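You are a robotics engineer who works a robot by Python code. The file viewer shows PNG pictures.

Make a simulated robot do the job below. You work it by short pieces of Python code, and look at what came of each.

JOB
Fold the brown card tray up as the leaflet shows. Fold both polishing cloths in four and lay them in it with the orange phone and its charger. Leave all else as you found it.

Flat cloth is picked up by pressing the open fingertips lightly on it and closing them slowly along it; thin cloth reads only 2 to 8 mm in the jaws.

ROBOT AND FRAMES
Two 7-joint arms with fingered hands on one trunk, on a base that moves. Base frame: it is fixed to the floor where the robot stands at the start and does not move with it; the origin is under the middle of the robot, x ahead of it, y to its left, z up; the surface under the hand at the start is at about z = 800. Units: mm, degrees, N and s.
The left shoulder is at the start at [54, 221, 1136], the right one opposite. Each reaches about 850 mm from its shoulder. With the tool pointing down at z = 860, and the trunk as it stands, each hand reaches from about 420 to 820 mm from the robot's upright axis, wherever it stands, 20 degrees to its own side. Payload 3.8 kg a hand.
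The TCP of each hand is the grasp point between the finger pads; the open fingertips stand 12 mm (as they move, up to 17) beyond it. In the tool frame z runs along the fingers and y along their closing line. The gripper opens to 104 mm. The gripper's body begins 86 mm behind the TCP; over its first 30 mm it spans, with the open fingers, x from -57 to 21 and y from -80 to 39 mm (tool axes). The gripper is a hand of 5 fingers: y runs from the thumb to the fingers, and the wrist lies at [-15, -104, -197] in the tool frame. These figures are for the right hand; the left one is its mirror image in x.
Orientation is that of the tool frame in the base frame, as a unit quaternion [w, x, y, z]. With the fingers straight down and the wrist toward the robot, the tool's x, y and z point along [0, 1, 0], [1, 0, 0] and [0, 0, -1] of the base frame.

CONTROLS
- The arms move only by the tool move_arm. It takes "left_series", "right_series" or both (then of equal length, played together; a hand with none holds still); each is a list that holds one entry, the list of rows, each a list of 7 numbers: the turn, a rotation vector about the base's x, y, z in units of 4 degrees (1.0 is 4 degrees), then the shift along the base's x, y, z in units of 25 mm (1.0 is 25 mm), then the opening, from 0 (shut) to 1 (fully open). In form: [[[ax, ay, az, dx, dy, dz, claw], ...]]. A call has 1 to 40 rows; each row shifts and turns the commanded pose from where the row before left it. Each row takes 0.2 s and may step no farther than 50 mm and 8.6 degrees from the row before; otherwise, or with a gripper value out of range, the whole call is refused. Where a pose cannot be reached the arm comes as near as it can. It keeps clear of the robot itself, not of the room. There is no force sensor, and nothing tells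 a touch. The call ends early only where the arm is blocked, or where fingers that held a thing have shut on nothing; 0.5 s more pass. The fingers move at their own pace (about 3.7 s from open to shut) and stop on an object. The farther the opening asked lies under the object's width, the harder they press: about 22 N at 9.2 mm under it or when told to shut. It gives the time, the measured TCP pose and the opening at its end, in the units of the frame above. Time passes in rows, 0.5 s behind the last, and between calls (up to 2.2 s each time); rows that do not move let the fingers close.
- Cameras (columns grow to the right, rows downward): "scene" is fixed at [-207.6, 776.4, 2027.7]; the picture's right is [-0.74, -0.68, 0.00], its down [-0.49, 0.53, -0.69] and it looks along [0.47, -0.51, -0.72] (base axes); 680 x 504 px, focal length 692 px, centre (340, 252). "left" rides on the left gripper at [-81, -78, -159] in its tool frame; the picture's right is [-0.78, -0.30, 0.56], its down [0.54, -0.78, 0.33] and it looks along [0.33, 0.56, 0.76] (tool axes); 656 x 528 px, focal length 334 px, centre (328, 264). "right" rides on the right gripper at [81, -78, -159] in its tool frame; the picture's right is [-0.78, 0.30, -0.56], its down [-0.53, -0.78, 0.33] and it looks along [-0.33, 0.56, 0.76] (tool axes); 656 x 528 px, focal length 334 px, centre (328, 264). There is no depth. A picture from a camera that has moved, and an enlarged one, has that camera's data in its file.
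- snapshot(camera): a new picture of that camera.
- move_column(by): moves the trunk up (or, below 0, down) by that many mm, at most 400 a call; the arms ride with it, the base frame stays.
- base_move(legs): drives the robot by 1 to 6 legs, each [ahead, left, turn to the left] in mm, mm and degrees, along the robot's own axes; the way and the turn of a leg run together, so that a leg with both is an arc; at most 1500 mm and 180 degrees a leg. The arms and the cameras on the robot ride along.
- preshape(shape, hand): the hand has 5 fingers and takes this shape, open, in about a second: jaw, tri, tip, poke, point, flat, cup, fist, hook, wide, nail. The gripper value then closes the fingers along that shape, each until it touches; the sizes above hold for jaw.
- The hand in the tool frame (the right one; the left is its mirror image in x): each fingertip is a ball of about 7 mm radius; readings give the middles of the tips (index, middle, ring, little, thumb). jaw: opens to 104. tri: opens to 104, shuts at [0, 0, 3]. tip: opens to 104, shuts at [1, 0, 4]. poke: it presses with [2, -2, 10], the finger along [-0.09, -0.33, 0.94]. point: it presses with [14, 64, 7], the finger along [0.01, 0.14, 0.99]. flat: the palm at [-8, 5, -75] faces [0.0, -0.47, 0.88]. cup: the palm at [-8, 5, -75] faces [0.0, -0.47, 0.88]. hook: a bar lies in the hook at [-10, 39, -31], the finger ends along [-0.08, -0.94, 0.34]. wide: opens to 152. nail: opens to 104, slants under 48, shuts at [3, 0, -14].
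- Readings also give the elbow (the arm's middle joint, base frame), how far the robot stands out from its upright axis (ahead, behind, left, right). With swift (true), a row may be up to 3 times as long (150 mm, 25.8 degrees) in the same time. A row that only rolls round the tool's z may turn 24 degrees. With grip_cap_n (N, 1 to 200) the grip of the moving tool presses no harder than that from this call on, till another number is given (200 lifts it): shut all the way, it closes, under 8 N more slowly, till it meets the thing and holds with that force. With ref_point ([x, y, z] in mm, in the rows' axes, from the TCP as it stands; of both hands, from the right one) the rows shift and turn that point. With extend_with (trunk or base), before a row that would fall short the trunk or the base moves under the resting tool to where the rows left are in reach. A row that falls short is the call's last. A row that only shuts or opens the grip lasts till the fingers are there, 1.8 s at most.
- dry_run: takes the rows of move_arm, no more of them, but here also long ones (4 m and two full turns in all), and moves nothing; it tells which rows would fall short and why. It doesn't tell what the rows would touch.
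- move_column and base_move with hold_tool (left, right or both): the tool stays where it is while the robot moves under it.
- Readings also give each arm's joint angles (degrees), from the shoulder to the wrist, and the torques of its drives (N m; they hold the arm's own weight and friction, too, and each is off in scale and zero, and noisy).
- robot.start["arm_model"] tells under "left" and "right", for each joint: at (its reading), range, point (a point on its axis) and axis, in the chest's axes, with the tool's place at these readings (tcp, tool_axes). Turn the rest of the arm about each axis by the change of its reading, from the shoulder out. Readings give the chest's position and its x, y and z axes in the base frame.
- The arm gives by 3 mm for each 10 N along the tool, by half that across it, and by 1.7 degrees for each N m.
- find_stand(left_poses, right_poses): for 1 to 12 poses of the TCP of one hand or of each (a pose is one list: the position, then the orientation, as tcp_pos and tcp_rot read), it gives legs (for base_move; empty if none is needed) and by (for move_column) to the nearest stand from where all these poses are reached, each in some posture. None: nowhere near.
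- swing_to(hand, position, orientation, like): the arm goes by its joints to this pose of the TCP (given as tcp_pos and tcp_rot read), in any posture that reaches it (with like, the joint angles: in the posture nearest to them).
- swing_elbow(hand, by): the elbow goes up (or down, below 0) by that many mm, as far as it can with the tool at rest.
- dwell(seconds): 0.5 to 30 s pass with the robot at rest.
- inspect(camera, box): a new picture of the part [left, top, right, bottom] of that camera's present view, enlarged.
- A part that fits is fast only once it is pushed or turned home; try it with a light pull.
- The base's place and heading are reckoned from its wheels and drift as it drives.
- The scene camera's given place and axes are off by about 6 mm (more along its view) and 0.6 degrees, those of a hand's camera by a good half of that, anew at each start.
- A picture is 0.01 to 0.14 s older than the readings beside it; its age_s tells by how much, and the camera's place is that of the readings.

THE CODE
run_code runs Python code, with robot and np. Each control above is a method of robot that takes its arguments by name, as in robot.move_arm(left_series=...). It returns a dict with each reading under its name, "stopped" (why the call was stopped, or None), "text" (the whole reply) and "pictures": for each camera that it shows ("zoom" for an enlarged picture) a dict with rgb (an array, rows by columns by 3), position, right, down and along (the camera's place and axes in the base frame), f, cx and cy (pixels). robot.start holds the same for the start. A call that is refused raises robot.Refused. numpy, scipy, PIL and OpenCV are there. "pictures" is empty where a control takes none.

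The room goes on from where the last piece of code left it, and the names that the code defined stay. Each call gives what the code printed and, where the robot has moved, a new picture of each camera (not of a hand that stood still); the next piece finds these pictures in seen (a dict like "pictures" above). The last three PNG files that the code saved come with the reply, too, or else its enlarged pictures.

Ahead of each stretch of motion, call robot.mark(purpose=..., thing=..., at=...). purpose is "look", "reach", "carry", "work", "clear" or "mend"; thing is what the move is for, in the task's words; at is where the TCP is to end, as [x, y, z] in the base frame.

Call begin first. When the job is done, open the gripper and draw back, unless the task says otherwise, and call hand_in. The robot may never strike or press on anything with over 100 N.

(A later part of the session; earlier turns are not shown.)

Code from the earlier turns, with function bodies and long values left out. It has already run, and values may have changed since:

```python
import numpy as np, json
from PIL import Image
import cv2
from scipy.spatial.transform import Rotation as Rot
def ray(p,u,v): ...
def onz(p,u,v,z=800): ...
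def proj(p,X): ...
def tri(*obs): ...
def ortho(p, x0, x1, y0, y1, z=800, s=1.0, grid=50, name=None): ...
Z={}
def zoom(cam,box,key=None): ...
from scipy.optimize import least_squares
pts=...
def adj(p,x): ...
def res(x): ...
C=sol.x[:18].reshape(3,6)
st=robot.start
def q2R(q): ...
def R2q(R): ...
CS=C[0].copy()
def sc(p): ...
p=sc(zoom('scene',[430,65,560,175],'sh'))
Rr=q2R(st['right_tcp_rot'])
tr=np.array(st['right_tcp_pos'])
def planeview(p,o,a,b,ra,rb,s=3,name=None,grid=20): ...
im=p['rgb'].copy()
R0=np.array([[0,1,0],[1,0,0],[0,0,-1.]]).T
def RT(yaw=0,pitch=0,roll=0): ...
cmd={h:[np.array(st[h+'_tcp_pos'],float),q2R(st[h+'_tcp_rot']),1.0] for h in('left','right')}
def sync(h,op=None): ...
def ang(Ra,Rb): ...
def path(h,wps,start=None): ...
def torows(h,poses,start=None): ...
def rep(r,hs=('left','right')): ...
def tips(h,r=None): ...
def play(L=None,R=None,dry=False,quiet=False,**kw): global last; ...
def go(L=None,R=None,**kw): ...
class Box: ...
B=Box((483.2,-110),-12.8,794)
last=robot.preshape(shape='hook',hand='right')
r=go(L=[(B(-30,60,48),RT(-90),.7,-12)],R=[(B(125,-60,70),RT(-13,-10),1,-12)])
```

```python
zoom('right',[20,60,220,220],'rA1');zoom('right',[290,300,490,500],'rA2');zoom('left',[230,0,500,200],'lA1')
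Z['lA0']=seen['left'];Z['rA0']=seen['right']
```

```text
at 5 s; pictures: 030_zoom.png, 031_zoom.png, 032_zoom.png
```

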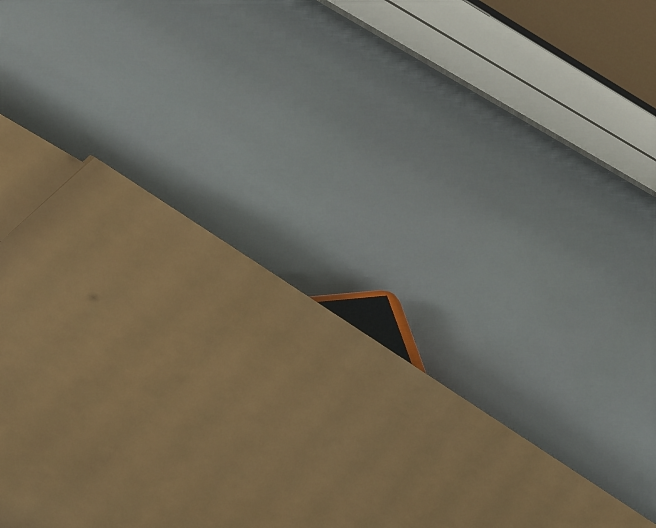

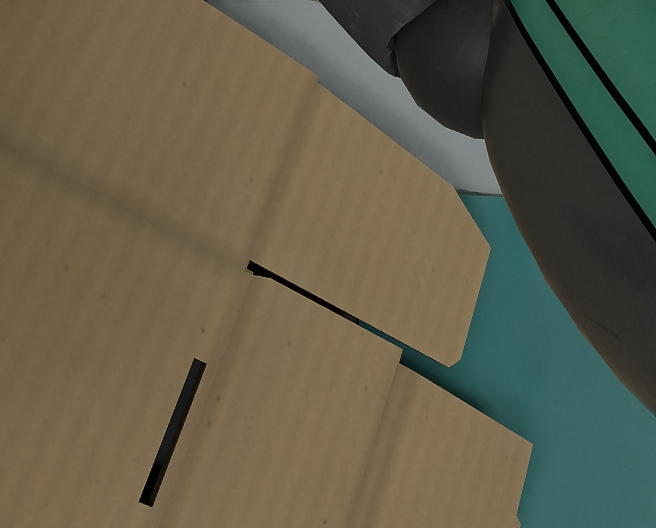

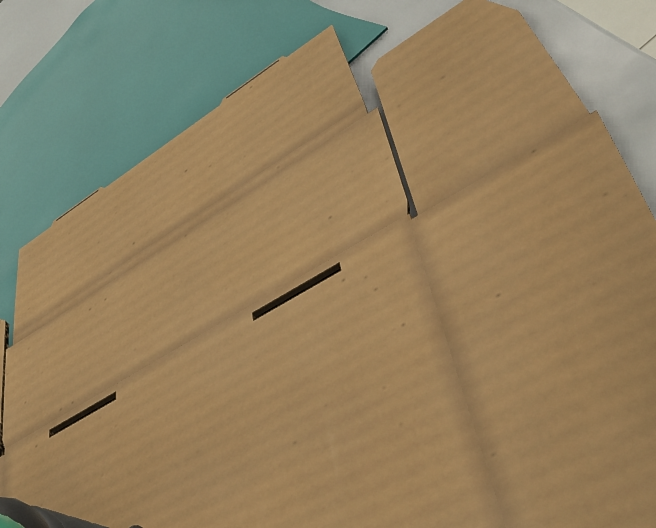

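```python
zoom('left',[0,130,220,330],'lA2');zoom('left',[370,400,560,528],'lA3');zoom('right',[230,0,440,190],'rA3')
```

```text
at 5 s; pictures: 033_zoom.png, 034_zoom.png, 035_zoom.png
```

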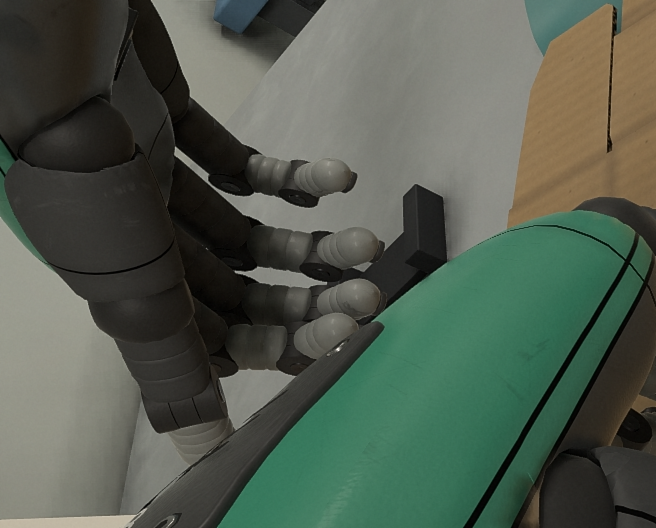

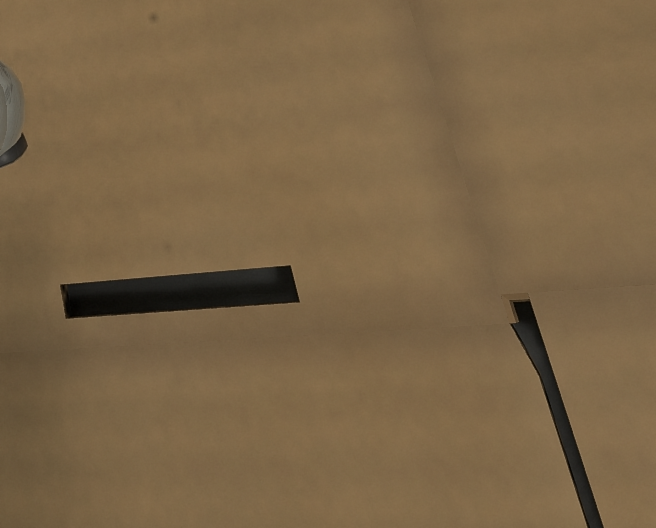

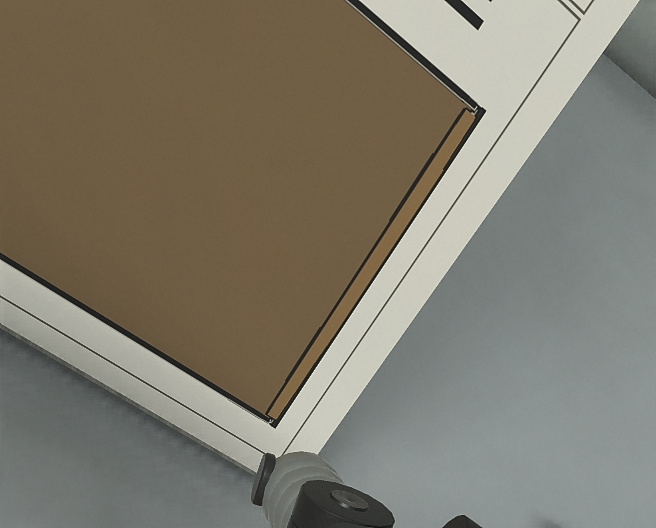

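```python
def add(n,*o): pts.setdefault(n,[]).extend(o)
add('phone',('rA1',387,295));add('wallFL',('rA1',91,155),('l1',78,452))
add('baseFR',('rA2',248,264));add('wallFR',('rA2',320,78));add('earFR_ch',('rA2',452,183));add('earFR_tip',('rA2',490,248))
add('inR_far',('rA2',533,444),('lA1',20,249));add('outR_far',('rA2',403,349));add('slotFR_a',('rA2',200,361),('lA1',50,433))
add('slotFR_b',('rA2',146,504),('lA1',115,396))
add('slotNR_a',('lA1',253,316));add('tealNL',('lA1',387,28));add('outR_near',('lA1',378,108));add('inR_near',('lA1',332,25),('r4',267,457))
add('baseNR',('lA1',413,217),('s2',367,362));add('wallNR',('lA1',597,111),('s2',435,434))
add('slotNL_a',('lA3',64,301));add('slotNL_b',('lA3',295,284));add('baseNL',('lA3',519,295))
add('faBR',('rA3',276,428));add('faTR',('rA3',487,110))
names=list(pts)
def grp(k):
    if k[0] in 'sS': return 's'
    return k[0].lower()+('A' if 'A' in k else '0')
G=['s','l0','lA','r0','rA']
def madj(p,m,a):
    # m: mount error in camera axes (pos3, rot3); a: arm error in base axes
    M=np.array([p['right'],p['down'],p['along']]).T
    return adj(p,np.r_[M@m[:3]+a[:3],M@m[3:]+a[3:]])
def cams_of(x):
    out={}
    for k in Z:
        g=grp(k)
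        if g=='s': out[k]=adj(Z[k],x[:6])
        else: out[k]=madj(Z[k],x[6:12] if g[0]=='l' else x[12:18],x[18+6*(G.index(g)-1):24+6*(G.index(g)-1)])
    return out
def res(x):
    cams=cams_of(x);X=x[42:].reshape(-1,3);r=[]
    for n,P in zip(names,X):
        for k,u,v in pts[n]: r+=list((proj(cams[k],P)-[u,v])/1.2)
    r+=list(x[:6]/[5,5,5,.5,.5,.5])+list(x[6:18]/np.tile([2,2,2,.3,.3,.3],2))+list(x[18:42]/np.tile([2,2,2,.2,.2,.2],4))
    return np.array(r)
X0=np.array([tri(*[(Z[k],u,v) for k,u,v in pts[n]])[0] for n in names])
sol=least_squares(res,np.r_[np.zeros(42),X0.ravel()],loss='soft_l1')
print(sol.x[:42].reshape(-1,6).round(2),sol.cost)
P0=dict(zip(names,sol.x[42:].reshape(-1,3)))
for n in names:
    d=P0[n]-B.c;print(n,P0[n].round(1),'v,u',round(d@B.v,1),round(d@B.u,1))
CS=sol.x[:6].copy();ML=sol.x[6:12].copy();MR=sol.x[12:18].copy()
```

```text
[[ 1.96  0.98  0.07  0.09  0.1   0.84]
 [-0.32 -1.48  0.95 -0.13 -0.01 -0.29]
 [-2.25  2.91 -2.49 -0.04  0.15  0.15]
 [ 1.43 -1.04  1.11 -0.04 -0.02  0.09]
 [ 0.89 -0.33 -1.25  0.02 -0.    0.02]
 [-1.38 -0.76  0.27 -0.03 -0.08 -0.19]
 [-1.38  4.17 -0.2   0.03  0.03  0.06]] 24.757626291593304
earFL_tip [672.   78.8 809.2] v,u 142.3 225.9
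earFL_ch [676.5  51.4 811.8] v,u 152.7 200.3
inL_far [631.9 131.4 805.9] v,u 91.6 268.3
inL_near [455.5 171.9 799.1] v,u -89.5 268.7
baseNL [417.9  43.5 798.1] v,u -97.6 135.2
slotNL_a [480.4  25.2 803.6] v,u -32.7 131.3
slotNL_b [445.   33.6 801.8] v,u -69.1 131.6
slotFL_b [545.4  10.3 805.7] v,u 34.0 131.1
outL_near [433.4 108.9 800.3] v,u -97.1 202.4
earNL_tip [396.4 142.8 799.1] v,u -140.7 227.3
earNL_ch [379.  120.6 798.9] v,u -152.7 201.8
earNL_in [432.9 134.  801.7] v,u -103.1 226.8
wallNL [357.9  57.4 798.1] v,u -159.3 135.4
baseFR [ 549.1 -266.6  806.6] v,u 98.9 -138.1
wallFR [ 607.8 -279.8  809.9] v,u 159.2 -138.0
earFR_ch [ 587.6 -343.6  808.7] v,u 153.5 -204.7
earFR_tip [ 570.3 -365.1  808.5] v,u 141.4 -229.5
inR_far [ 511.1 -394.9  807. ] v,u 90.3 -271.6
slotFR_a [ 521.5 -255.8  806.2] v,u 69.7 -133.7
slotNR_a [ 421.4 -232.8  801.8] v,u -33.1 -133.5
outR_far [ 533.3 -331.2  806.4] v,u 97.9 -204.6
outR_near [ 342.3 -287.2  797.4] v,u -98.2 -204.1
earNR_in [ 330.5 -310.6  797.8] v,u -104.5 -229.4
tealNL [ 319.1 -330.6  794.5] v,u -111.2 -251.5
phone [672.  -62.2 802.1] v,u 173.5 88.4
leafBR [ 722.7 -194.2  797.9] v,u 252.2 -29.0
faBR [ 731.  -178.7  811.6] v,u 256.8 -12.1
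faBL [738.  -41.7 811.9] v,u 233.4 123.1
faTL [785.9 -44.2 895.5] v,u 280.6 131.2
faTR [ 780.2 -181.8  893.9] v,u 305.5 -4.2
trayTR [766.9 -28.1 872.3] v,u 258.5 142.7
trayBR [748.   17.5 817.5] v,u 230.0 183.0
leafTL [ 895.3  216.9 1058.2] v,u 329.5 410.1
wallFL [669.5 -15.  810. ] v,u 160.7 133.9
slotFR_b [ 486.  -247.1  805.4] v,u 33.1 -133.1
inR_near [ 334.  -354.3  799. ] v,u -91.3 -271.3
baseNR [ 356.9 -223.1  797.5] v,u -98.1 -138.3
wallNR [ 297.3 -206.6  796.6] v,u -159.9 -135.4
at 5 s; pictures: none, as the robot has not moved
```

```python
Rh=RT(-12.8,10,-7)
ft=np.array(last['right_fingertips']);off=ft@Rh.T
print(np.c_[off@B.v,off@B.u,off[:,2]].round(1))
hook=off[:3].mean(0); hook[2]=off[1,2]   # lead point: mean of three tips, height of the lowest
def hk(v,u,z): return B(v,u,z)-hook
robot.mark(purpose='reach',thing='brown card tray: base and far long wall',at=hk(178,-72,7).tolist())
r=go(L=[(B(-30,60,26),None,None,-3),(B(-30,60,15),None,None,-4)],R=[(hk(182,-72,32),Rh,1,-4),(hk(178,-72,7),None,None,-4)])
print(r['left_fingertips']);print(r['right_fingertips']);print(tips('left'));print(tips('right'))
zoom('scene',[335,170,435,250],'t')
```

```text
[[ 30.1  11.2  20.1]
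 [ 35.1  -9.2  17.8]
 [ 27.5 -25.   23.9]
 [ 15.  -42.6  38.5]
 [ 40.6  55.8  42.2]]
t 6.9 stopped: None
left [467.3 -46.1 816.7] err [ 0.1 -1.3  7.7] [-0.8 -0.6  0.2] open 72.9 q [69.8, 28.0, -73.8, 92.6, 84.6, -59.9, -34.7] tq [7.51, 1.28, 3.94, 1.37, -0.27, -0.19, -0.05]
right [ 613.6 -208.1  802.5] err [ 1.2 -2.7 19.3] [ 0.  -0.  -0.1] open 40.0 q [-66.3, 146.8, 43.3, 96.4, 40.1, -54.1, 103.1] tq [16.63, 0.65, 6.84, -2.26, -0.55, -0.31, 0.02]
[[-5.7, 43.4, 4.2], [11.3, 43.1, 3.4], [26.6, 44.1, -0.5], [42.6, 45.2, -12.9], [0.7, -43.1, 3.1]]
[[8.7, 33.3, -15.8], [-11.3, 37.4, -10.2], [-27.7, 30.5, -15.2], [-47.0, 20.5, -29.9], [50.2, 48.4, -40.9]]
[[461.8 -89.6 813.1]
 [478.8 -89.2 814. ]
 [494.1 -90.1 818.1]
 [509.9 -90.9 830.7]
 [467.9  -3.  813. ]]
[[ 645.4 -203.8  822.6]
 [ 645.7 -224.9  820.3]
 [ 634.7 -238.6  826. ]
 [ 618.7 -253.   841. ]
 [ 665.5 -162.8  844.7]]
at 7 s; pictures: scene, right, left, 037_zoom.png
```

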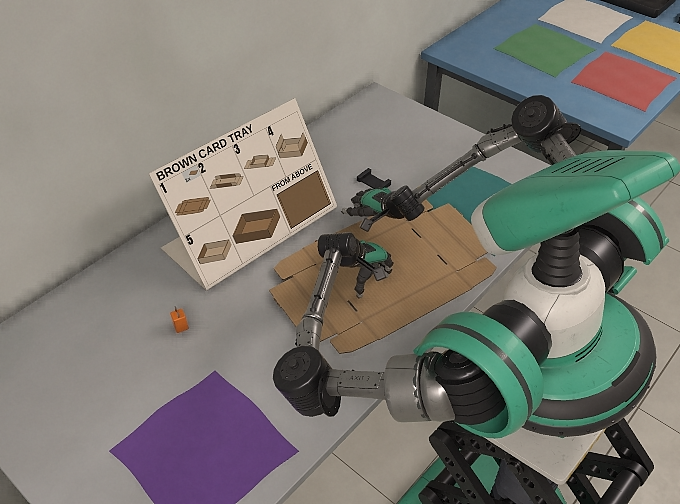

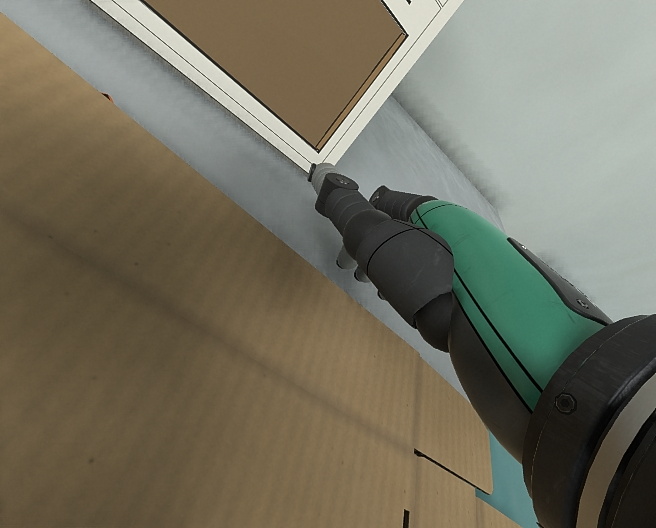

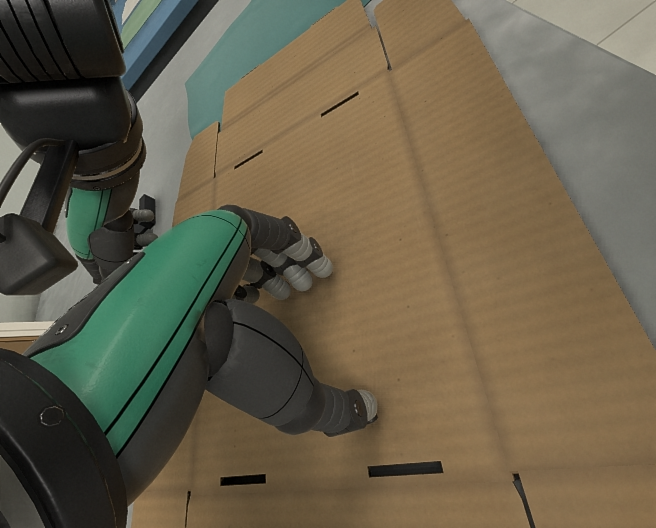

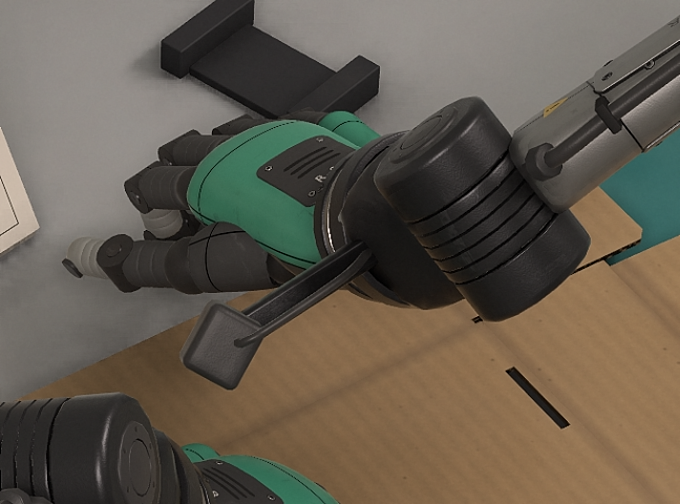

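```python
print(last['text'])
AM=st['arm_model']
def fk(h,q,r=None,chest=None):
    r=r or last;m=AM[h]
    cp,cR=chest if chest else (np.array(r['chest position']),np.array(r['chest axes']).T)
    Rm=np.eye(3);t=np.zeros(3);Ps=[];As=[]
    for i in range(7):
        a=np.array(m['axis'][i]);a=a/np.linalg.norm(a);p=np.array(m['point'][i])
        Ps.append(cp+cR@(Rm@p+t));As.append(cR@Rm@a)
        Ri=Rot.from_rotvec(a*np.radians(q[i]-m['at'][i])).as_matrix()
        t=t+Rm@(p-Ri@p);Rm=Rm@Ri
    return cp+cR@(Rm@np.array(m['tcp'])+t),cR@Rm@np.array(m['tool_axes']).T,np.array(Ps),np.array(As)
for h in('left','right'):
    p,R,Ps,As=fk(h,last[h+'_joint angles']);print(p.round(1),last[h+'_tcp_pos'],ang(R,q2R(last[h+'_tcp_rot'])),Ps[3].round(),last[h+'_elbow'])
def ik(h,p,R,q0,ez=None,chest=None,w=0.02):
    lo,hi=np.array(AM[h]['range']).T
    def f(q):
        a,b,Ps,_=fk(h,q,chest=chest)
        return np.r_[a-p,np.degrees(Rot.from_matrix(b@R.T).as_rotvec())*3,(q-q0)*w if ez is None else [(Ps[3][2]-ez)*.05]]
    s=least_squares(f,np.clip(q0,lo+.1,hi-.1),bounds=(lo,hi));a,b,Ps,_=fk(h,s.x,chest=chest)
    return s.x,np.linalg.norm(a-p),ang(b,R),Ps[3]
q=np.array(last['right_joint angles'])
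for ez in range(1200,900,-30):
    q,e,ea,el=ik('right',cmd['right'][0],Rh,q,ez);print(ez,q.round(),round(e,1),round(ea,1),el.round())
```

```text
time: 6.9
left_tcp_pos: [467.3, -46.1, 816.7]
left_tcp_rot: [0.007, 1.0, 0.002, 0.005]
left_opening: 72.9
left_shape: jaw
left_fingertips: [[-5.7, 43.4, 4.2], [11.3, 43.1, 3.4], [26.6, 44.1, -0.5], [42.6, 45.2, -12.9], [0.7, -43.1, 3.1]]
left_joint angles: [69.8, 28.0, -73.8, 92.6, 84.6, -59.9, -34.7]
left_joint torques: [7.51, 1.28, 3.94, 1.37, -0.27, -0.19, -0.05]
left_elbow: [295.0, 333.2, 1011.1]
right_tcp_pos: [613.6, -208.1, 802.5]
right_tcp_rot: [0.106, 0.774, 0.624, 0.007]
right_opening: 40.0
right_shape: hook
right_fingertips: [[8.7, 33.3, -15.8], [-11.3, 37.4, -10.2], [-27.7, 30.5, -15.2], [-47.0, 20.5, -29.9], [50.2, 48.4, -40.9]]
right_joint angles: [-66.3, 146.8, 43.3, 96.4, 40.1, -54.1, 103.1]
right_joint torques: [16.63, 0.65, 6.84, -2.26, -0.55, -0.31, 0.02]
right_elbow: [305.9, -364.1, 1180.1]
right hand out of reach, approached as far as the arm can: row 6 (row 6: joint 1, 2 at its end (1 is at the shoulder); short by 6.0 mm and 0.0 degrees)
left joints allow a turn about the tool's z of: [120.0, -150.0]
right joints allow a turn about the tool's z of: [0.0, -40.0]
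trunk travel left (down, up): [-215.0, 241.0]
robot x, y, heading: [1.3, -0.3, 0.2]
stands out: [680.0, 320.0, 400.0, 440.0]
chest position: [14.0, 0.3, 1141.4]
chest axes: [[0.9882, 0.0, -0.1529], [-0.0001, 1.0, -0.0002], [0.1529, 0.0002, 0.9882]]
[467.4 -45.9 817.7] [467.3, -46.1, 816.7] 0.13123548960974676 [ 294.  333. 1011.] [295.0, 333.2, 1011.1]
[ 613.2 -208.   802.7] [613.6, -208.1, 802.5] 0.11419423728814544 [ 306. -364. 1181.] [305.9, -364.1, 1180.1]
1200 [-66. 147.  40.  97.  38. -50. 107.] 7.6 2.2 [ 306. -364. 1181.]
1170 [-66. 147.  40.  97.  38. -50. 107.] 7.6 2.2 [ 306. -364. 1181.]
1140 [-66. 147.  40.  97.  37. -50. 107.] 7.6 2.2 [ 306. -364. 1181.]
1110 [-66. 147.  40.  97.  37. -50. 107.] 7.6 2.2 [ 306. -364. 1181.]
1080 [-66. 147.  40.  97.  37. -50. 107.] 7.6 2.2 [ 306. -364. 1181.]
1050 [-66. 147.  40.  97.  37. -50. 107.] 7.6 2.2 [ 306. -364. 1181.]
1020 [-66. 147.  40.  97.  37. -50. 107.] 7.6 2.2 [ 306. -364. 1181.]
990 [-66. 147.  40.  97.  37. -50. 107.] 7.6 2.2 [ 306. -364. 1181.]
960 [-66. 147.  40.  97.  37. -50. 107.] 7.6 2.2 [ 306. -364. 1181.]
930 [-66. 147.  40.  97.  37. -50. 107.] 7.6 2.2 [ 306. -364. 1181.]
at 7 s; pictures: none, as the robot has not moved
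```

```python
cp,cR=np.array(last['chest position']),np.array(last['chest axes']).T
for dz in(-30,-50,-80):
    q=np.array(last['right_joint angles']);print(dz)
    for v,z in[(178,5),(160,5),(150,35),(120,58),(75,58)]:
        q,e,ea,el=ik('right',hk(v,-72,z),Rh,q,chest=(cp+[0,0,dz],cR));print('  ',v,z,q.round(),round(e,1),round(ea,1),el.round())
```

```text
-30
   178 5 [-65. 147.  44.  97.  41. -55. 102.] 0.0 0.0 [ 304. -365. 1156.]
   160 5 [-64. 145.  43. 102.  40. -57. 104.] 0.0 0.0 [ 301. -370. 1158.]
   150 35 [-60. 143.  44. 106.  42. -59. 102.] 0.0 0.0 [ 290. -379. 1175.]
   120 58 [-55. 141.  44. 114.  43. -63. 103.] 0.0 0.0 [ 278. -390. 1190.]
   75 58 [-54. 139.  43. 123.  41. -69. 108.] 0.0 0.0 [ 271. -398. 1193.]
-50
   178 5 [-62. 146.  44.  99.  43. -55. 100.] 0.0 0.0 [ 299. -369. 1147.]
   160 5 [-62. 144.  44. 103.  42. -58. 102.] 0.0 0.0 [ 295. -374. 1149.]
   150 35 [-57. 142.  44. 107.  45. -60. 100.] 0.0 0.0 [ 285. -383. 1166.]
   120 58 [-53. 140.  44. 115.  46. -64. 101.] 0.0 0.0 [ 271. -394. 1180.]
   75 58 [-51. 138.  44. 124.  44. -69. 106.] 0.0 0.0 [ 263. -401. 1183.]
-80
   178 5 [-59. 144.  45. 101.  47. -56.  97.] 0.0 0.0 [ 291. -375. 1132.]
   160 5 [-58. 143.  44. 105.  46. -58.  99.] 0.0 0.0 [ 287. -380. 1134.]
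   150 35 [-53. 141.  45. 109.  49. -61.  97.] 0.0 0.0 [ 276. -388. 1150.]
   120 58 [-49. 138.  46. 116.  50. -65.  97.] 0.0 0.0 [ 261. -399. 1163.]
   75 58 [-47. 136.  45. 126.  49. -70. 102.] 0.0 0.0 [ 252. -406. 1166.]
at 7 s; pictures: none, as the robot has not moved
```

```python
robot.mark(purpose='reach',thing='brown card tray: far long wall',at=hk(178,-72,7).tolist())
last=robot.move_column(by=-60,hold_tool='both');rep(last);print(last['text'])
```

```text
t 8.5 stopped: None
left [468.1 -45.  817.7] err [ 0.9 -0.2  8.7] [-1.  -0.7  0.3] open 73.4 q [77.8, 30.5, -69.5, 101.8, 85.2, -65.8, -26.5] tq [6.86, -0.85, 3.49, 0.5, -0.23, -0.54, 0.06]
right [ 613.7 -208.5  803.4] err [ 1.3 -3.1 20.2] [ 0.1 -0.1 -0.2] open 40.0 q [-52.2, 140.5, 45.2, 106.8, 45.6, -59.4, 97.5] tq [14.7, 2.24, 6.84, -2.21, -0.79, -0.2, 0.11]
time: 8.5
left_tcp_pos: [468.1, -45.0, 817.7]
left_tcp_rot: [0.009, 1.0, 0.003, 0.006]
left_opening: 73.4
left_shape: jaw
left_fingertips: [[-5.7, 43.4, 4.2], [11.2, 43.8, 4.2], [26.6, 44.1, -0.5], [42.6, 45.2, -12.9], [0.7, -43.1, 3.1]]
left_joint angles: [77.8, 30.5, -69.5, 101.8, 85.2, -65.8, -26.5]
left_joint torques: [6.86, -0.85, 3.49, 0.5, -0.23, -0.54, 0.06]
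left_elbow: [321.0, 346.0, 963.1]
right_tcp_pos: [613.7, -208.5, 803.4]
right_tcp_rot: [0.106, 0.775, 0.623, 0.008]
right_opening: 40.0
right_shape: hook
right_fingertips: [[8.7, 33.3, -15.8], [-11.3, 37.4, -10.2], [-27.7, 30.5, -15.2], [-47.0, 20.5, -29.9], [50.2, 48.4, -40.9]]
right_joint angles: [-52.2, 140.5, 45.2, 106.8, 45.6, -59.4, 97.5]
right_joint torques: [14.7, 2.24, 6.84, -2.21, -0.79, -0.2, 0.11]
right_elbow: [302.9, -391.0, 1148.0]
trunk travel left (down, up): [-155.0, 301.0]
robot x, y, heading: [1.3, -0.3, 0.2]
stands out: [680.0, 320.0, 420.0, 470.0]
chest position: [36.8, 0.5, 1077.8]
chest axes: [[0.9724, 0.0, -0.2333], [-0.0001, 1.0, -0.0004], [0.2333, 0.0004, 0.9724]]
at 9 s; pictures: scene
```

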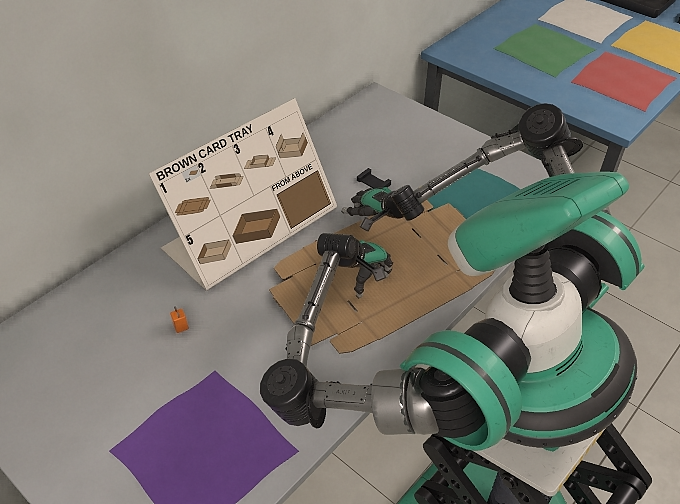

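```python
import re
LOG=[]
def play(L=None,R=None,dry=False,quiet=False,**kw):
    global last
    P={h:v for h,v in(('left',L),('right',R)) if v}
    n=max(len(v) for v in P.values())
    for h in P: P[h]=P[h]+[P[h][-1]]*(n-len(P[h]))
    if dry:
        r=robot.dry_run(**{h+'_series':[torows(h,P[h])] for h in P});print(r['text']);return r
    for i in range(0,n,40):
        r=robot.move_arm(**{h+'_series':[torows(h,P[h][i:i+40])] for h in P},**kw)
        for h in P: cmd[h]=list(P[h][i:i+40][-1])
        last=r;LOG.append({k:v for k,v in r.items() if k!='pictures'})
        r['bad']=bool(r['stopped']) or 'out of reach' in r['text']
        known=('time','left_','right_','left joints','right joints','trunk travel','robot x','stands out','chest ')
        for l in r['text'].split('\n'):
            if not l.startswith(known): print('!!',l)
        if r['bad']: break
    if not quiet: rep(r,list(P))
    return r
def inB(P,b=None):
    b=b or B;d=np.atleast_2d(P)-b.c;return np.c_[d@b.v,d@b.u,d[:,2]].round(1)
sync('right');sync('left')
ft=np.array(last['right_fingertips']);off=ft@Rh.T;hook=off[:3].mean(0); hook[2]=off[1,2]
r=go(R=[(hk(176,-72,10),Rh,1,-3)])
print(r['right_fingertips']);print(inB(tips('right')));rep(r,['left'])
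```

```text
t 9.6 stopped: None
right [ 610.4 -204.4  786.8] err [-0.1  0.5  0.6] [-0.  -0.3  0.3] open 40.0 q [-54.3, 141.4, 44.8, 106.8, 42.8, -59.2, 100.0] tq [13.43, 2.01, 6.26, -1.09, -0.41, -0.07, 0.08]
[[8.7, 33.3, -15.8], [-10.6, 37.4, -10.8], [-27.7, 30.5, -15.2], [-47.0, 20.5, -29.9], [50.2, 48.4, -40.9]]
[[ 174.9  -52.5   13.1]
 [ 179.9  -72.1   11.3]
 [ 172.3  -88.7   16.4]
 [ 159.9 -106.4   31.4]
 [ 185.    -7.9   35.3]]
t 9.6 stopped: None
left [467.7 -45.  817.1] err [-0.4  0.  -0.6] [ 0.1  0.1 -0.1] open 73.4 q [77.8, 30.5, -69.5, 101.8, 85.2, -65.9, -26.6] tq [7.47, -1.22, 3.75, 1.04, -0.27, -0.21, 0.09]
at 10 s; pictures: scene, right
```

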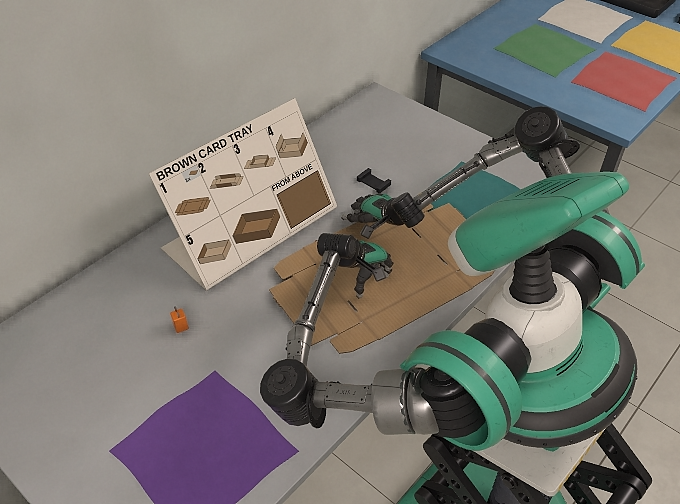

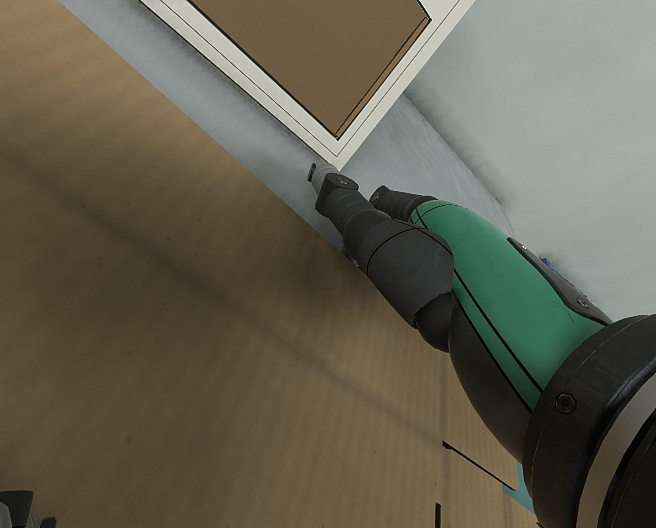

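```python
FH=np.array(last['right_fingertips'])[:3]
def hookpose(v,u,z,R):
    o=FH@R.T;l=o.mean(0);l[2]=o[1,2];return B(v,u,z)-l
Ra=RT(-8,10,-6)
wp=[(hookpose(171,-72,8,Ra),Ra,1,-1),(hookpose(165,-72,8,Ra),Ra,1,-2)]
for th,rr,t in[(2,63.5,.1),(9,61,.25),(17,58,.45),(26,55,.65)]:
    Rk=RT(-8-4.8*t,10-12*t,-6+6*t);a=np.radians(th)
    wp.append((hookpose(99.5+rr*np.cos(a),-72,12+rr*np.sin(a),Rk),Rk,1,-1))
robot.mark(purpose='work',thing='brown card tray: fold far long wall up',at=wp[-1][0].tolist())
r=go(R=wp)
print(r['right_fingertips']);print(inB(tips('right')));rep(r,['left'])
zoom('scene',[260,180,460,330],'t')
```

```text
t 11.6 stopped: None
right [ 581.7 -198.5  813.8] err [-0.  -0.8 -3.7] [0.4 0.5 0.3] open 40.0 q [-47.7, 135.6, 45.5, 110.8, 57.3, -55.2, 90.0] tq [15.78, 3.94, 10.0, -0.91, -0.49, 0.43, 0.06]
[[7.8, 34.3, -15.4], [-9.6, 37.6, -10.2], [-27.7, 33.3, -16.1], [-47.0, 20.5, -29.9], [50.2, 48.4, -40.9]]
[[ 149.2  -55.    35.9]
 [ 153.3  -72.4   31.4]
 [ 149.4  -90.5   37.7]
 [ 136.8 -109.8   51.7]
 [ 161.   -11.4   60.5]]
t 11.6 stopped: None
left [466.5 -46.4 818.2] err [-1.6 -1.4  0.5] [-0.1  0.2 -0.5] open 73.4 q [77.8, 30.6, -69.4, 102.1, 85.5, -65.9, -26.7] tq [6.88, 2.17, 3.64, 0.17, -0.84, -0.1, -0.09]
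at 12 s; pictures: scene, right, 044_zoom.png
```

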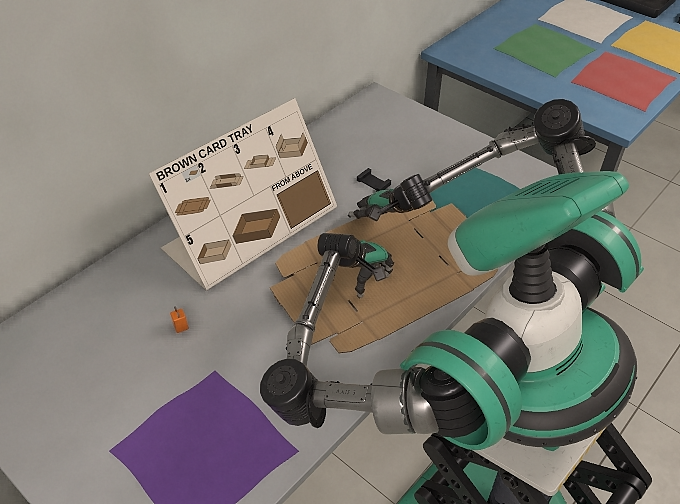

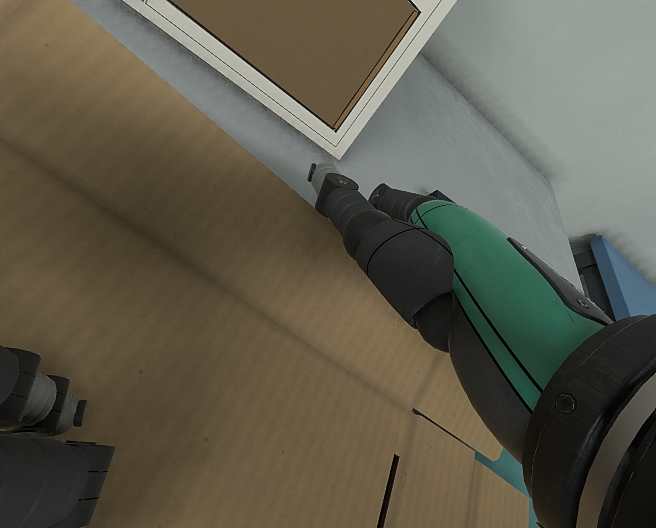

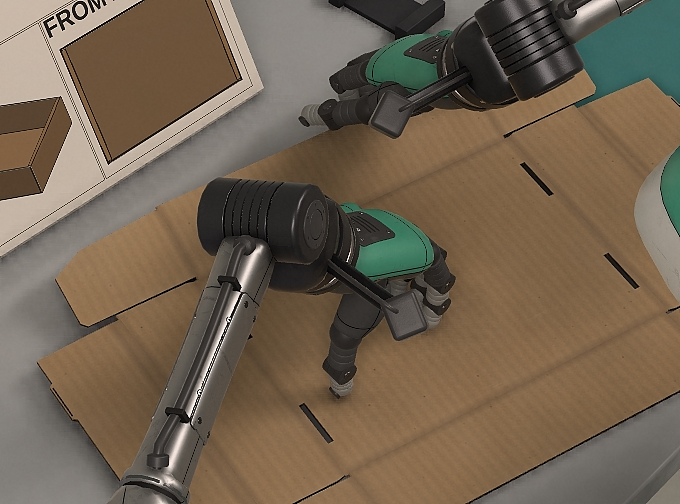

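```python
def cam(p,k):
    return adj(p,CS) if k=='scene' else madj(p,ML if k=='left' else MR,np.zeros(6))
HL,HW=136.6,98.3
ANG=dict(F=0,N=0,FL=0,FR=0,NL=0,NR=0,L=0,R=0,Lt=0,Rt=0,Li=0,Ri=0)
def rax(a,deg): return Rot.from_rotvec(np.array(a,float)*np.radians(deg)).as_matrix()
def model(pose,A):
    """pose: x,y,z(top of base),yaw,tilt_v,tilt_u ; local coords (v,u,z)"""
    Rb=Rot.from_euler('ZYX',[pose[3],-pose[4],pose[5]],degrees=True).as_matrix();c=np.array(pose[:3])
    pan={};pt={}
    def hinge(T,p,a,deg):
        Rm,t=T;Ri=rax(a,deg);p=np.array(p,float);return (Rm@Ri,t+Rm@(p-Ri@p))
    ap=lambda T,P:(np.c_[np.array(P,float),np.zeros(len(P))]@T[0].T+T[1])
    T0=(Rb,c)
    pan['base']=ap(T0,[(HW,HL),(HW,-HL),(-HW,-HL),(-HW,HL)])
    for sv,n in((1,'F'),(-1,'N')):
        Tw=hinge(T0,(sv*99,0,0),(0,-sv,0),A[n])
        pan[n]=ap(Tw,[(sv*99,136),(sv*160,136),(sv*160,-136),(sv*99,-136)])
        for su,m in((1,'L'),(-1,'R')):
            Te=hinge(Tw,(0,su*136.5,0),(su,0,0),A[n+m])
            e=pan[n+m]=ap(Te,[(sv*100,su*136.6),(sv*158.3,su*137),(sv*153,su*203),(sv*141.3,su*228),(sv*104,su*228),(sv*101,su*224)])
            pt['ear'+n+m+'_ch']=e[2];pt['ear'+n+m+'_tip']=e[3];pt['ear'+n+m+'_in']=e[4]
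            pt['wall'+n+m]=ap(Tw,[(sv*160,su*136)])[0];pt['base'+n+m]=ap(T0,[(sv*HW,su*HL)])[0]
            s=ap(T0,[(sv*69.4,su*132.4),(sv*33.2,su*132.4)]);pan['slot'+n+m]=s;pt['slot'+n+m+'_o']=s[0];pt['slot'+n+m+'_i']=s[1]
    for su,m in((1,'L'),(-1,'R')):
        T1=hinge(T0,(0,su*140,0),(su,0,0),A[m]);T2=hinge(T1,(0,su*203.3,0),(su,0,0),A[m+'t']);T3=hinge(T2,(0,su*209.5,0),(su,0,0),A[m+'i'])
        e=pan[m]=ap(T1,[(97.6,su*140),(97.6,su*203.3),(-97.6,su*203.3),(-97.6,su*140)]);pt['out'+m+'_F']=e[1];pt['out'+m+'_N']=e[2]
        e=pan[m+'i']=ap(T3,[(94,su*209.5),(90.6,su*270),(-90.6,su*270),(-94,su*209.5)]);pt['in'+m+'_F']=e[1];pt['in'+m+'_N']=e[2]
    return pan,pt
def overlay(p,pose,A,name,extra=None):
    im=np.ascontiguousarray(p['rgb']).copy();pan,_=model(pose,A)
    for k,P in pan.items():
        cv2.polylines(im,[np.round(proj(p,P)*8).astype(np.int32)],True,(0,255,255),1,cv2.LINE_AA,3)
    if extra is not None:
        for u,v in proj(p,np.atleast_2d(extra)): cv2.circle(im,(int(u),int(v)),3,(255,0,0),-1)
    Image.fromarray(im).save(name)
def fit(obs,pose,A,free,sp=(30,30,2,10,1,1),verbose=True):
    pose=np.array(pose,float)
    def f(x):
        a=dict(A);a.update(zip(free,x[6:]));pt=model(x[:6],a)[1]
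        return np.r_[np.concatenate([(proj(p,pt[n])-[u,v])*np.linalg.norm(pt[n]-p['position'])/p['f'] for p,n,u,v in obs]),(x[:6]-pose)/sp,(x[6:]-[A[k] for k in free])/60]
    s=least_squares(f,np.r_[pose,[A[k] for k in free]],loss='soft_l1');a=dict(A);a.update(zip(free,s.x[6:]))
    if verbose: print('pose',s.x[:6].round(1),{k:round(a[k],1) for k in free},'res mm',np.linalg.norm(s.fun[:2*len(obs)].reshape(-1,2),axis=1).round(1))
    return s.x[:6],a
def zm(c,box): return cam(zoom(c,box),c)
pose=np.array([483.2,-111.5,803,-12.8,2.6,0])
p1=zm('right',[370,340,570,528]);p2=zm('scene',[260,245,380,360]);p3=zm('scene',[385,190,505,300])
```

```text
at 12 s; pictures: 046_zoom.png, 047_zoom.png, 048_zoom.png
```

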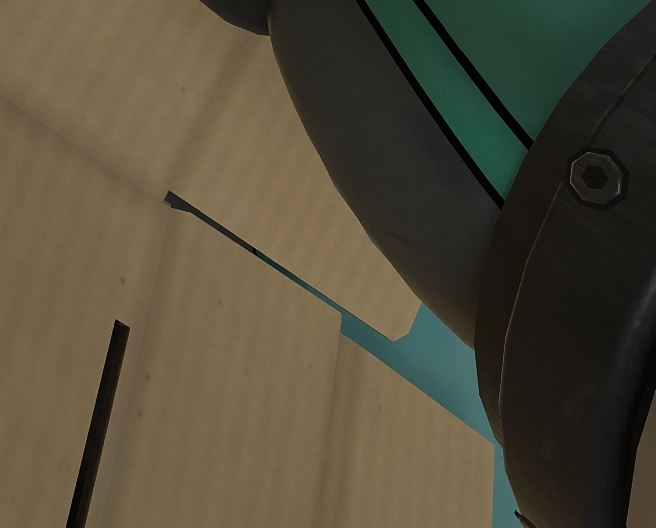

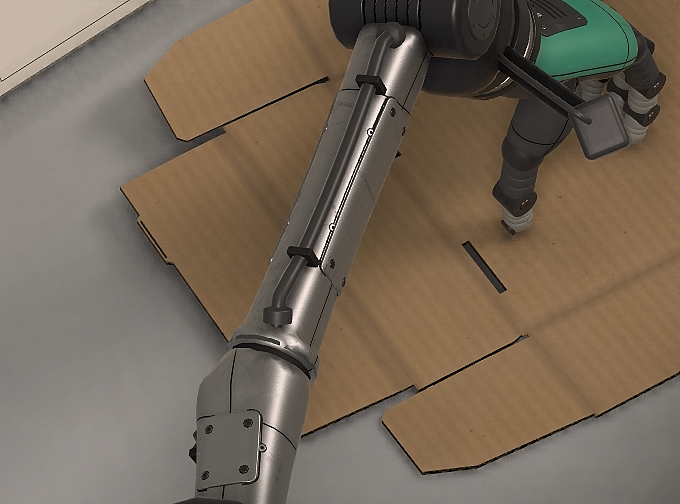

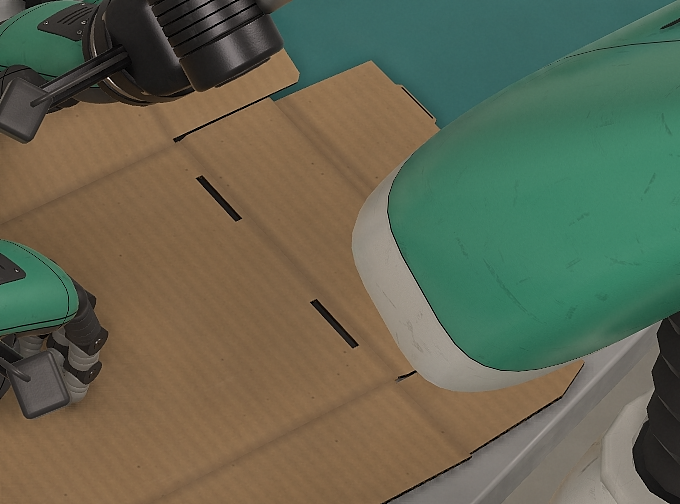

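```python
obs=[(p1,'baseFR',165,196),(p1,'slotFR_o',122,323),(p1,'outR_F',341,314),(p1,'inR_F',494,444),(p1,'earFR_in',407,336),
(p2,'earFL_tip',144,80),(p2,'earFL_ch',178,41),(p2,'baseFL',327,78),(p2,'inL_F',120,187),(p2,'slotNL_i',465,242),(p2,'slotNL_o',504,292),(p2,'baseNL',527,336),(p2,'earNL_tip',422,473),(p2,'wallNL',595,415),
(p3,'baseFR',175,139),(p3,'slotFR_o',199,177),(p3,'slotNR_o',355,346),(p3,'baseNR',396,380),(p3,'wallNR',472,457),(p3,'inR_F',371,61)]
pose1,A1=fit(obs,pose,ANG,['F','N','L','R'],sp=(30,30,20,10,10,10))
pan,pt=model(pose1,A1);print({k:inB(pt[k])[0].tolist() for k in('baseFR','baseFL','baseNL','baseNR','wallFR','wallFL')})
```

```text
pose [ 4.832e+02 -1.156e+02  8.010e+02 -1.390e+01  5.600e+00 -4.000e-01] {'F': np.float64(18.5), 'N': np.float64(6.2), 'L': np.float64(0.1), 'R': np.float64(0.6)} res mm [1.2 2.3 1.3 1.4 1.6 1.3 1.8 1.  0.4 0.8 0.8 0.3 0.2 1.2 2.  2.6 0.9 0.7
 1.7 4. ]
{'baseFR': [96.3, -143.9, 17.5], 'baseFL': [101.8, 129.2, 15.5], 'baseNL': [-93.8, 133.1, -3.6], 'baseNR': [-99.4, -140.1, -1.5], 'wallFR': [152.7, -144.3, 42.4], 'wallFL': [158.2, 127.7, 40.4]}
at 12 s; pictures: none, as the robot has not moved
```

```python
FH=np.array([[8.7,33.3,-15.8],[-11.3,37.4,-10.2],[-27.7,30.5,-15.2]])
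Rk=RT(-12,-5,0);wp=[]
for th,rr in[(36,53),(48,51),(60,50),(72,50),(84,50),(95,50),(104,50),(111,50),(111,50),(95,50),(78,51),(62,54)]:
    a=np.radians(th);wp.append((hookpose(99.5+rr*np.cos(a),-72,13+rr*np.sin(a),Rk),Rk,1,-1))
robot.mark(purpose='work',thing='brown card tray: fold far long wall up',at=wp[7][0].tolist())
r=go(L=[(cmd['left'][0]+[0,0,-3],None,None,-1)],R=wp)
print(r['right_fingertips']);print(inB(tips('right')))
p2=zm('scene',[260,180,460,330])
```

```text
t 14.6 stopped: None
left [465.9 -46.  817. ] err [-2.2 -1.   2.3] [-0.5 -0.  -0.6] open 73.8 q [77.4, 30.7, -69.3, 102.2, 85.4, -65.4, -27.1] tq [6.52, 2.4, 1.83, -1.48, -0.95, -0.61, -0.03]
right [ 556.4 -191.   845.4] err [-0.7 -0.2 -2.4] [-0.3  0.4 -0.5] open 39.4 q [-42.2, 134.2, 46.8, 112.3, 71.8, -58.2, 83.0] tq [15.62, 3.51, 9.52, -1.11, -0.66, 0.92, -0.17]
[[7.7, 30.2, -15.9], [-9.6, 37.6, -10.2], [-27.7, 29.5, -14.8], [-47.0, 20.1, -30.8], [50.2, 48.4, -40.9]]
[[ 120.8  -54.8   64.4]
 [ 127.7  -72.1   58.1]
 [ 120.2  -90.2   63.6]
 [ 112.4 -109.4   80.5]
 [ 141.1  -12.    87.3]]
at 15 s; pictures: scene, right, 050_zoom.png
```

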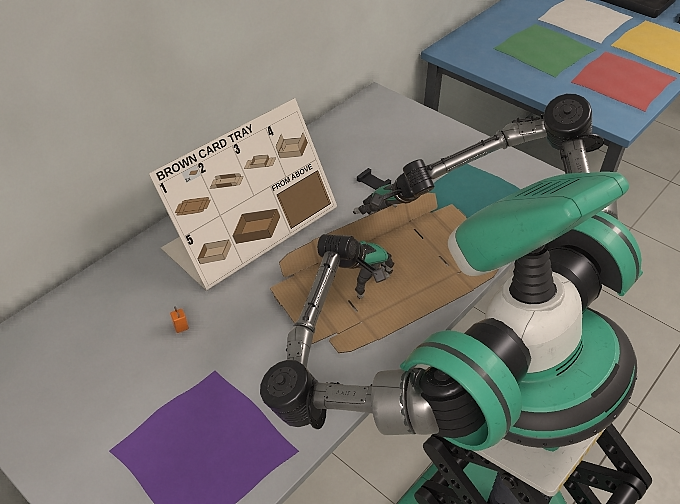

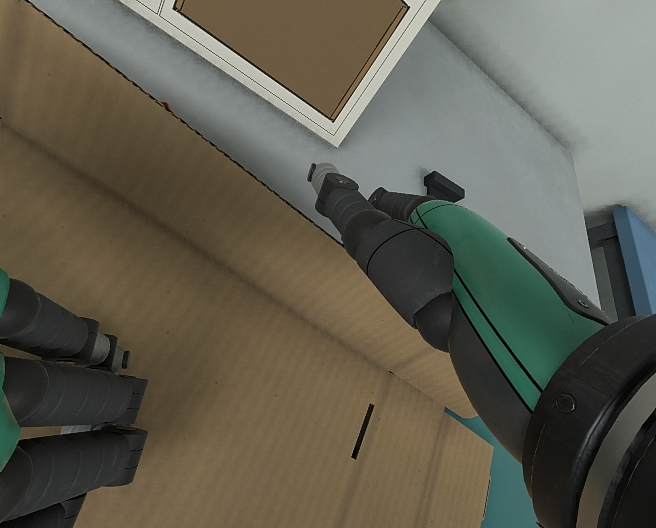

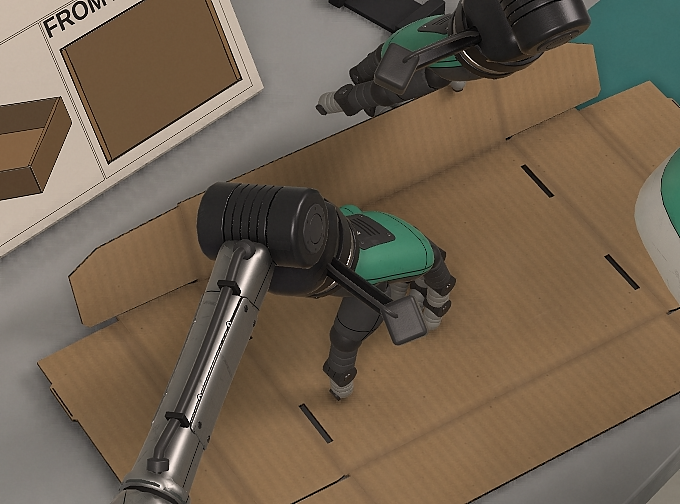

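```python
pr=cam(seen['right'],'right')
obs=[(p2,'earFL_tip',69,276),(p2,'earFL_ch',102,243),(p2,'baseFL',197,279),(p2,'inL_F',38,363),(p2,'slotNL_i',302,404),(p2,'slotNL_o',331,442),(p2,'baseNL',348,476),(p2,'baseFR',506,138),(p2,'slotFR_o',523,166),(p2,'slotNR_o',636,288),(p2,'inR_F',648,81),(p2,'earFR_tip',593,45),
(pr,'baseFR',389,371),(pr,'slotFR_o',372,405),(pr,'slotFR_i',353,458),(pr,'inR_F',494,447),(pr,'wallFL',22,-1),(pr,'baseFL',0,122)]
pose1,A1=fit(obs,pose1,dict(ANG,F=70),['F'],sp=(30,30,5,10,10,10))
pan,pt=model(pose1,A1);print({k:inB(pt[k])[0].tolist() for k in('baseFR','baseFL','baseNL','baseNR','wallFR','wallFL')})
p3=zm('scene',[360,180,440,240]);overlay(p3,pose1,A1,'a.png',tips('right'))
```

```text
pose [ 4.824e+02 -1.159e+02  7.999e+02 -1.430e+01  4.600e+00 -2.000e-01] {'F': np.float64(60.6)} res mm [0.4 4.6 0.8 1.1 0.5 0.4 0.7 1.2 2.4 1.5 2.7 2.5 1.6 1.7 1.8 3.5 0.8 1.5]
{'baseFR': [94.8, -145.0, 14.2], 'baseFL': [102.0, 128.1, 13.5], 'baseNL': [-93.9, 133.2, -2.4], 'baseNR': [-101.1, -139.9, -1.6], 'wallFR': [121.1, -145.0, 69.6], 'wallFL': [128.3, 126.9, 68.9]}
at 15 s; pictures: a.png
```

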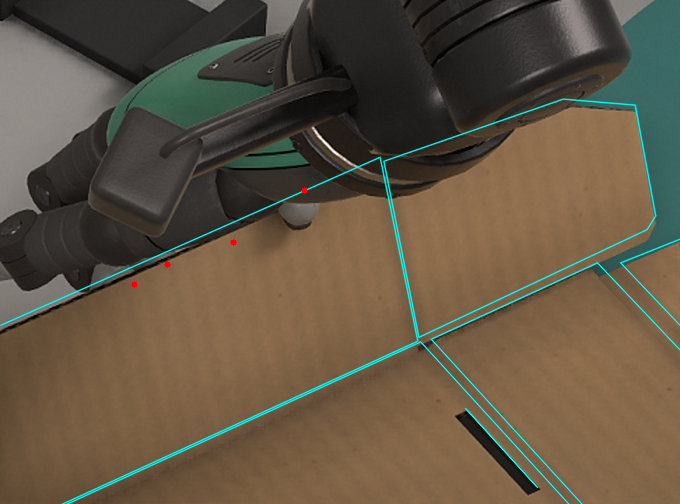

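```python
pl=cam(robot.snapshot(camera='left')['pictures']['left'],'left')
overlay(pl,pose1,A1,'a.png',tips('right'))
p4=zm('right',[250,150,450,350]);overlay(p4,pose1,A1,'b.png',tips('right'))
p5=zm('left',[80,80,300,300]);Image.fromarray(p5['rgb']).save('c.png')
```

```text
at 15 s; pictures: a.png, b.png, c.png
```

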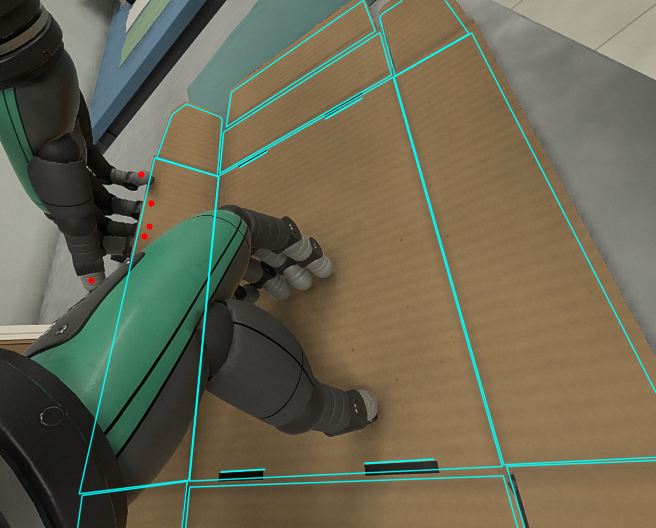

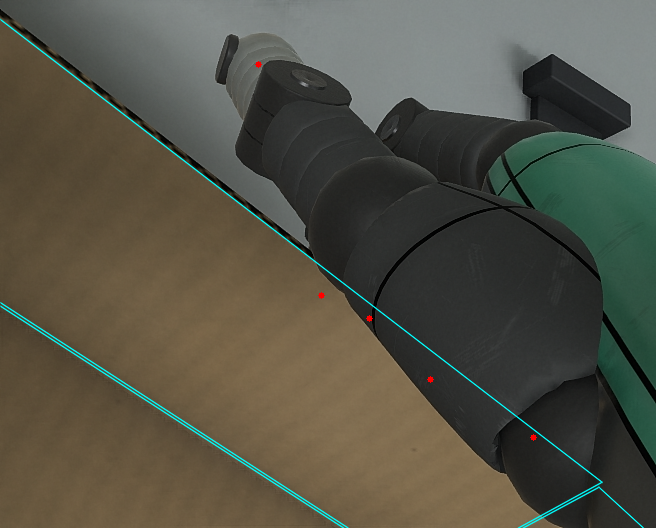

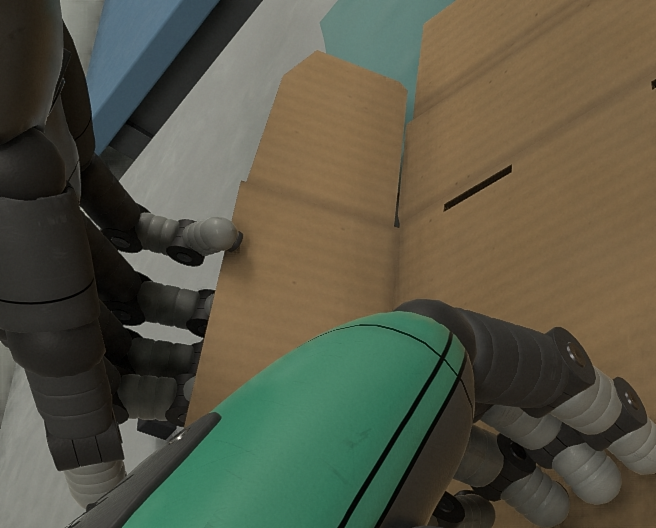

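```python
wp=[]
for th,rr in[(50,57),(40,60)]:
    a=np.radians(th);wp.append((hookpose(99.5+rr*np.cos(a),-72,13+rr*np.sin(a),Rk),Rk,1,-1))
robot.mark(purpose='look',thing='brown card tray: springback of far long wall',at=wp[-1][0].tolist())
r=go(R=wp)
print(r['right_fingertips']);print(inB(tips('right')))
p5=zm('left',[80,80,300,300]);p2=zm('scene',[260,180,460,330])
```

```text
t 15.5 stopped: None
right [ 576.9 -194.1  836.8] err [-0.3  1.2 -1.9] [-0.7  0.3  0.1] open 39.8 q [-45.2, 135.8, 47.8, 107.5, 72.0, -56.6, 80.4] tq [16.83, 1.63, 8.68, -3.85, -1.19, 0.23, 0.06]
[[7.7, 31.4, -17.6], [-9.6, 37.6, -10.2], [-27.7, 29.5, -14.8], [-47.1, 22.8, -30.0], [50.2, 48.4, -40.9]]
[[ 142.8  -52.9   57.4]
 [ 148.5  -70.1   49.7]
 [ 141.2  -88.3   55.2]
 [ 136.1 -107.6   71.2]
 [ 161.1   -9.9   78.6]]
at 15 s; pictures: scene, right, 057_zoom.png, 058_zoom.png
```

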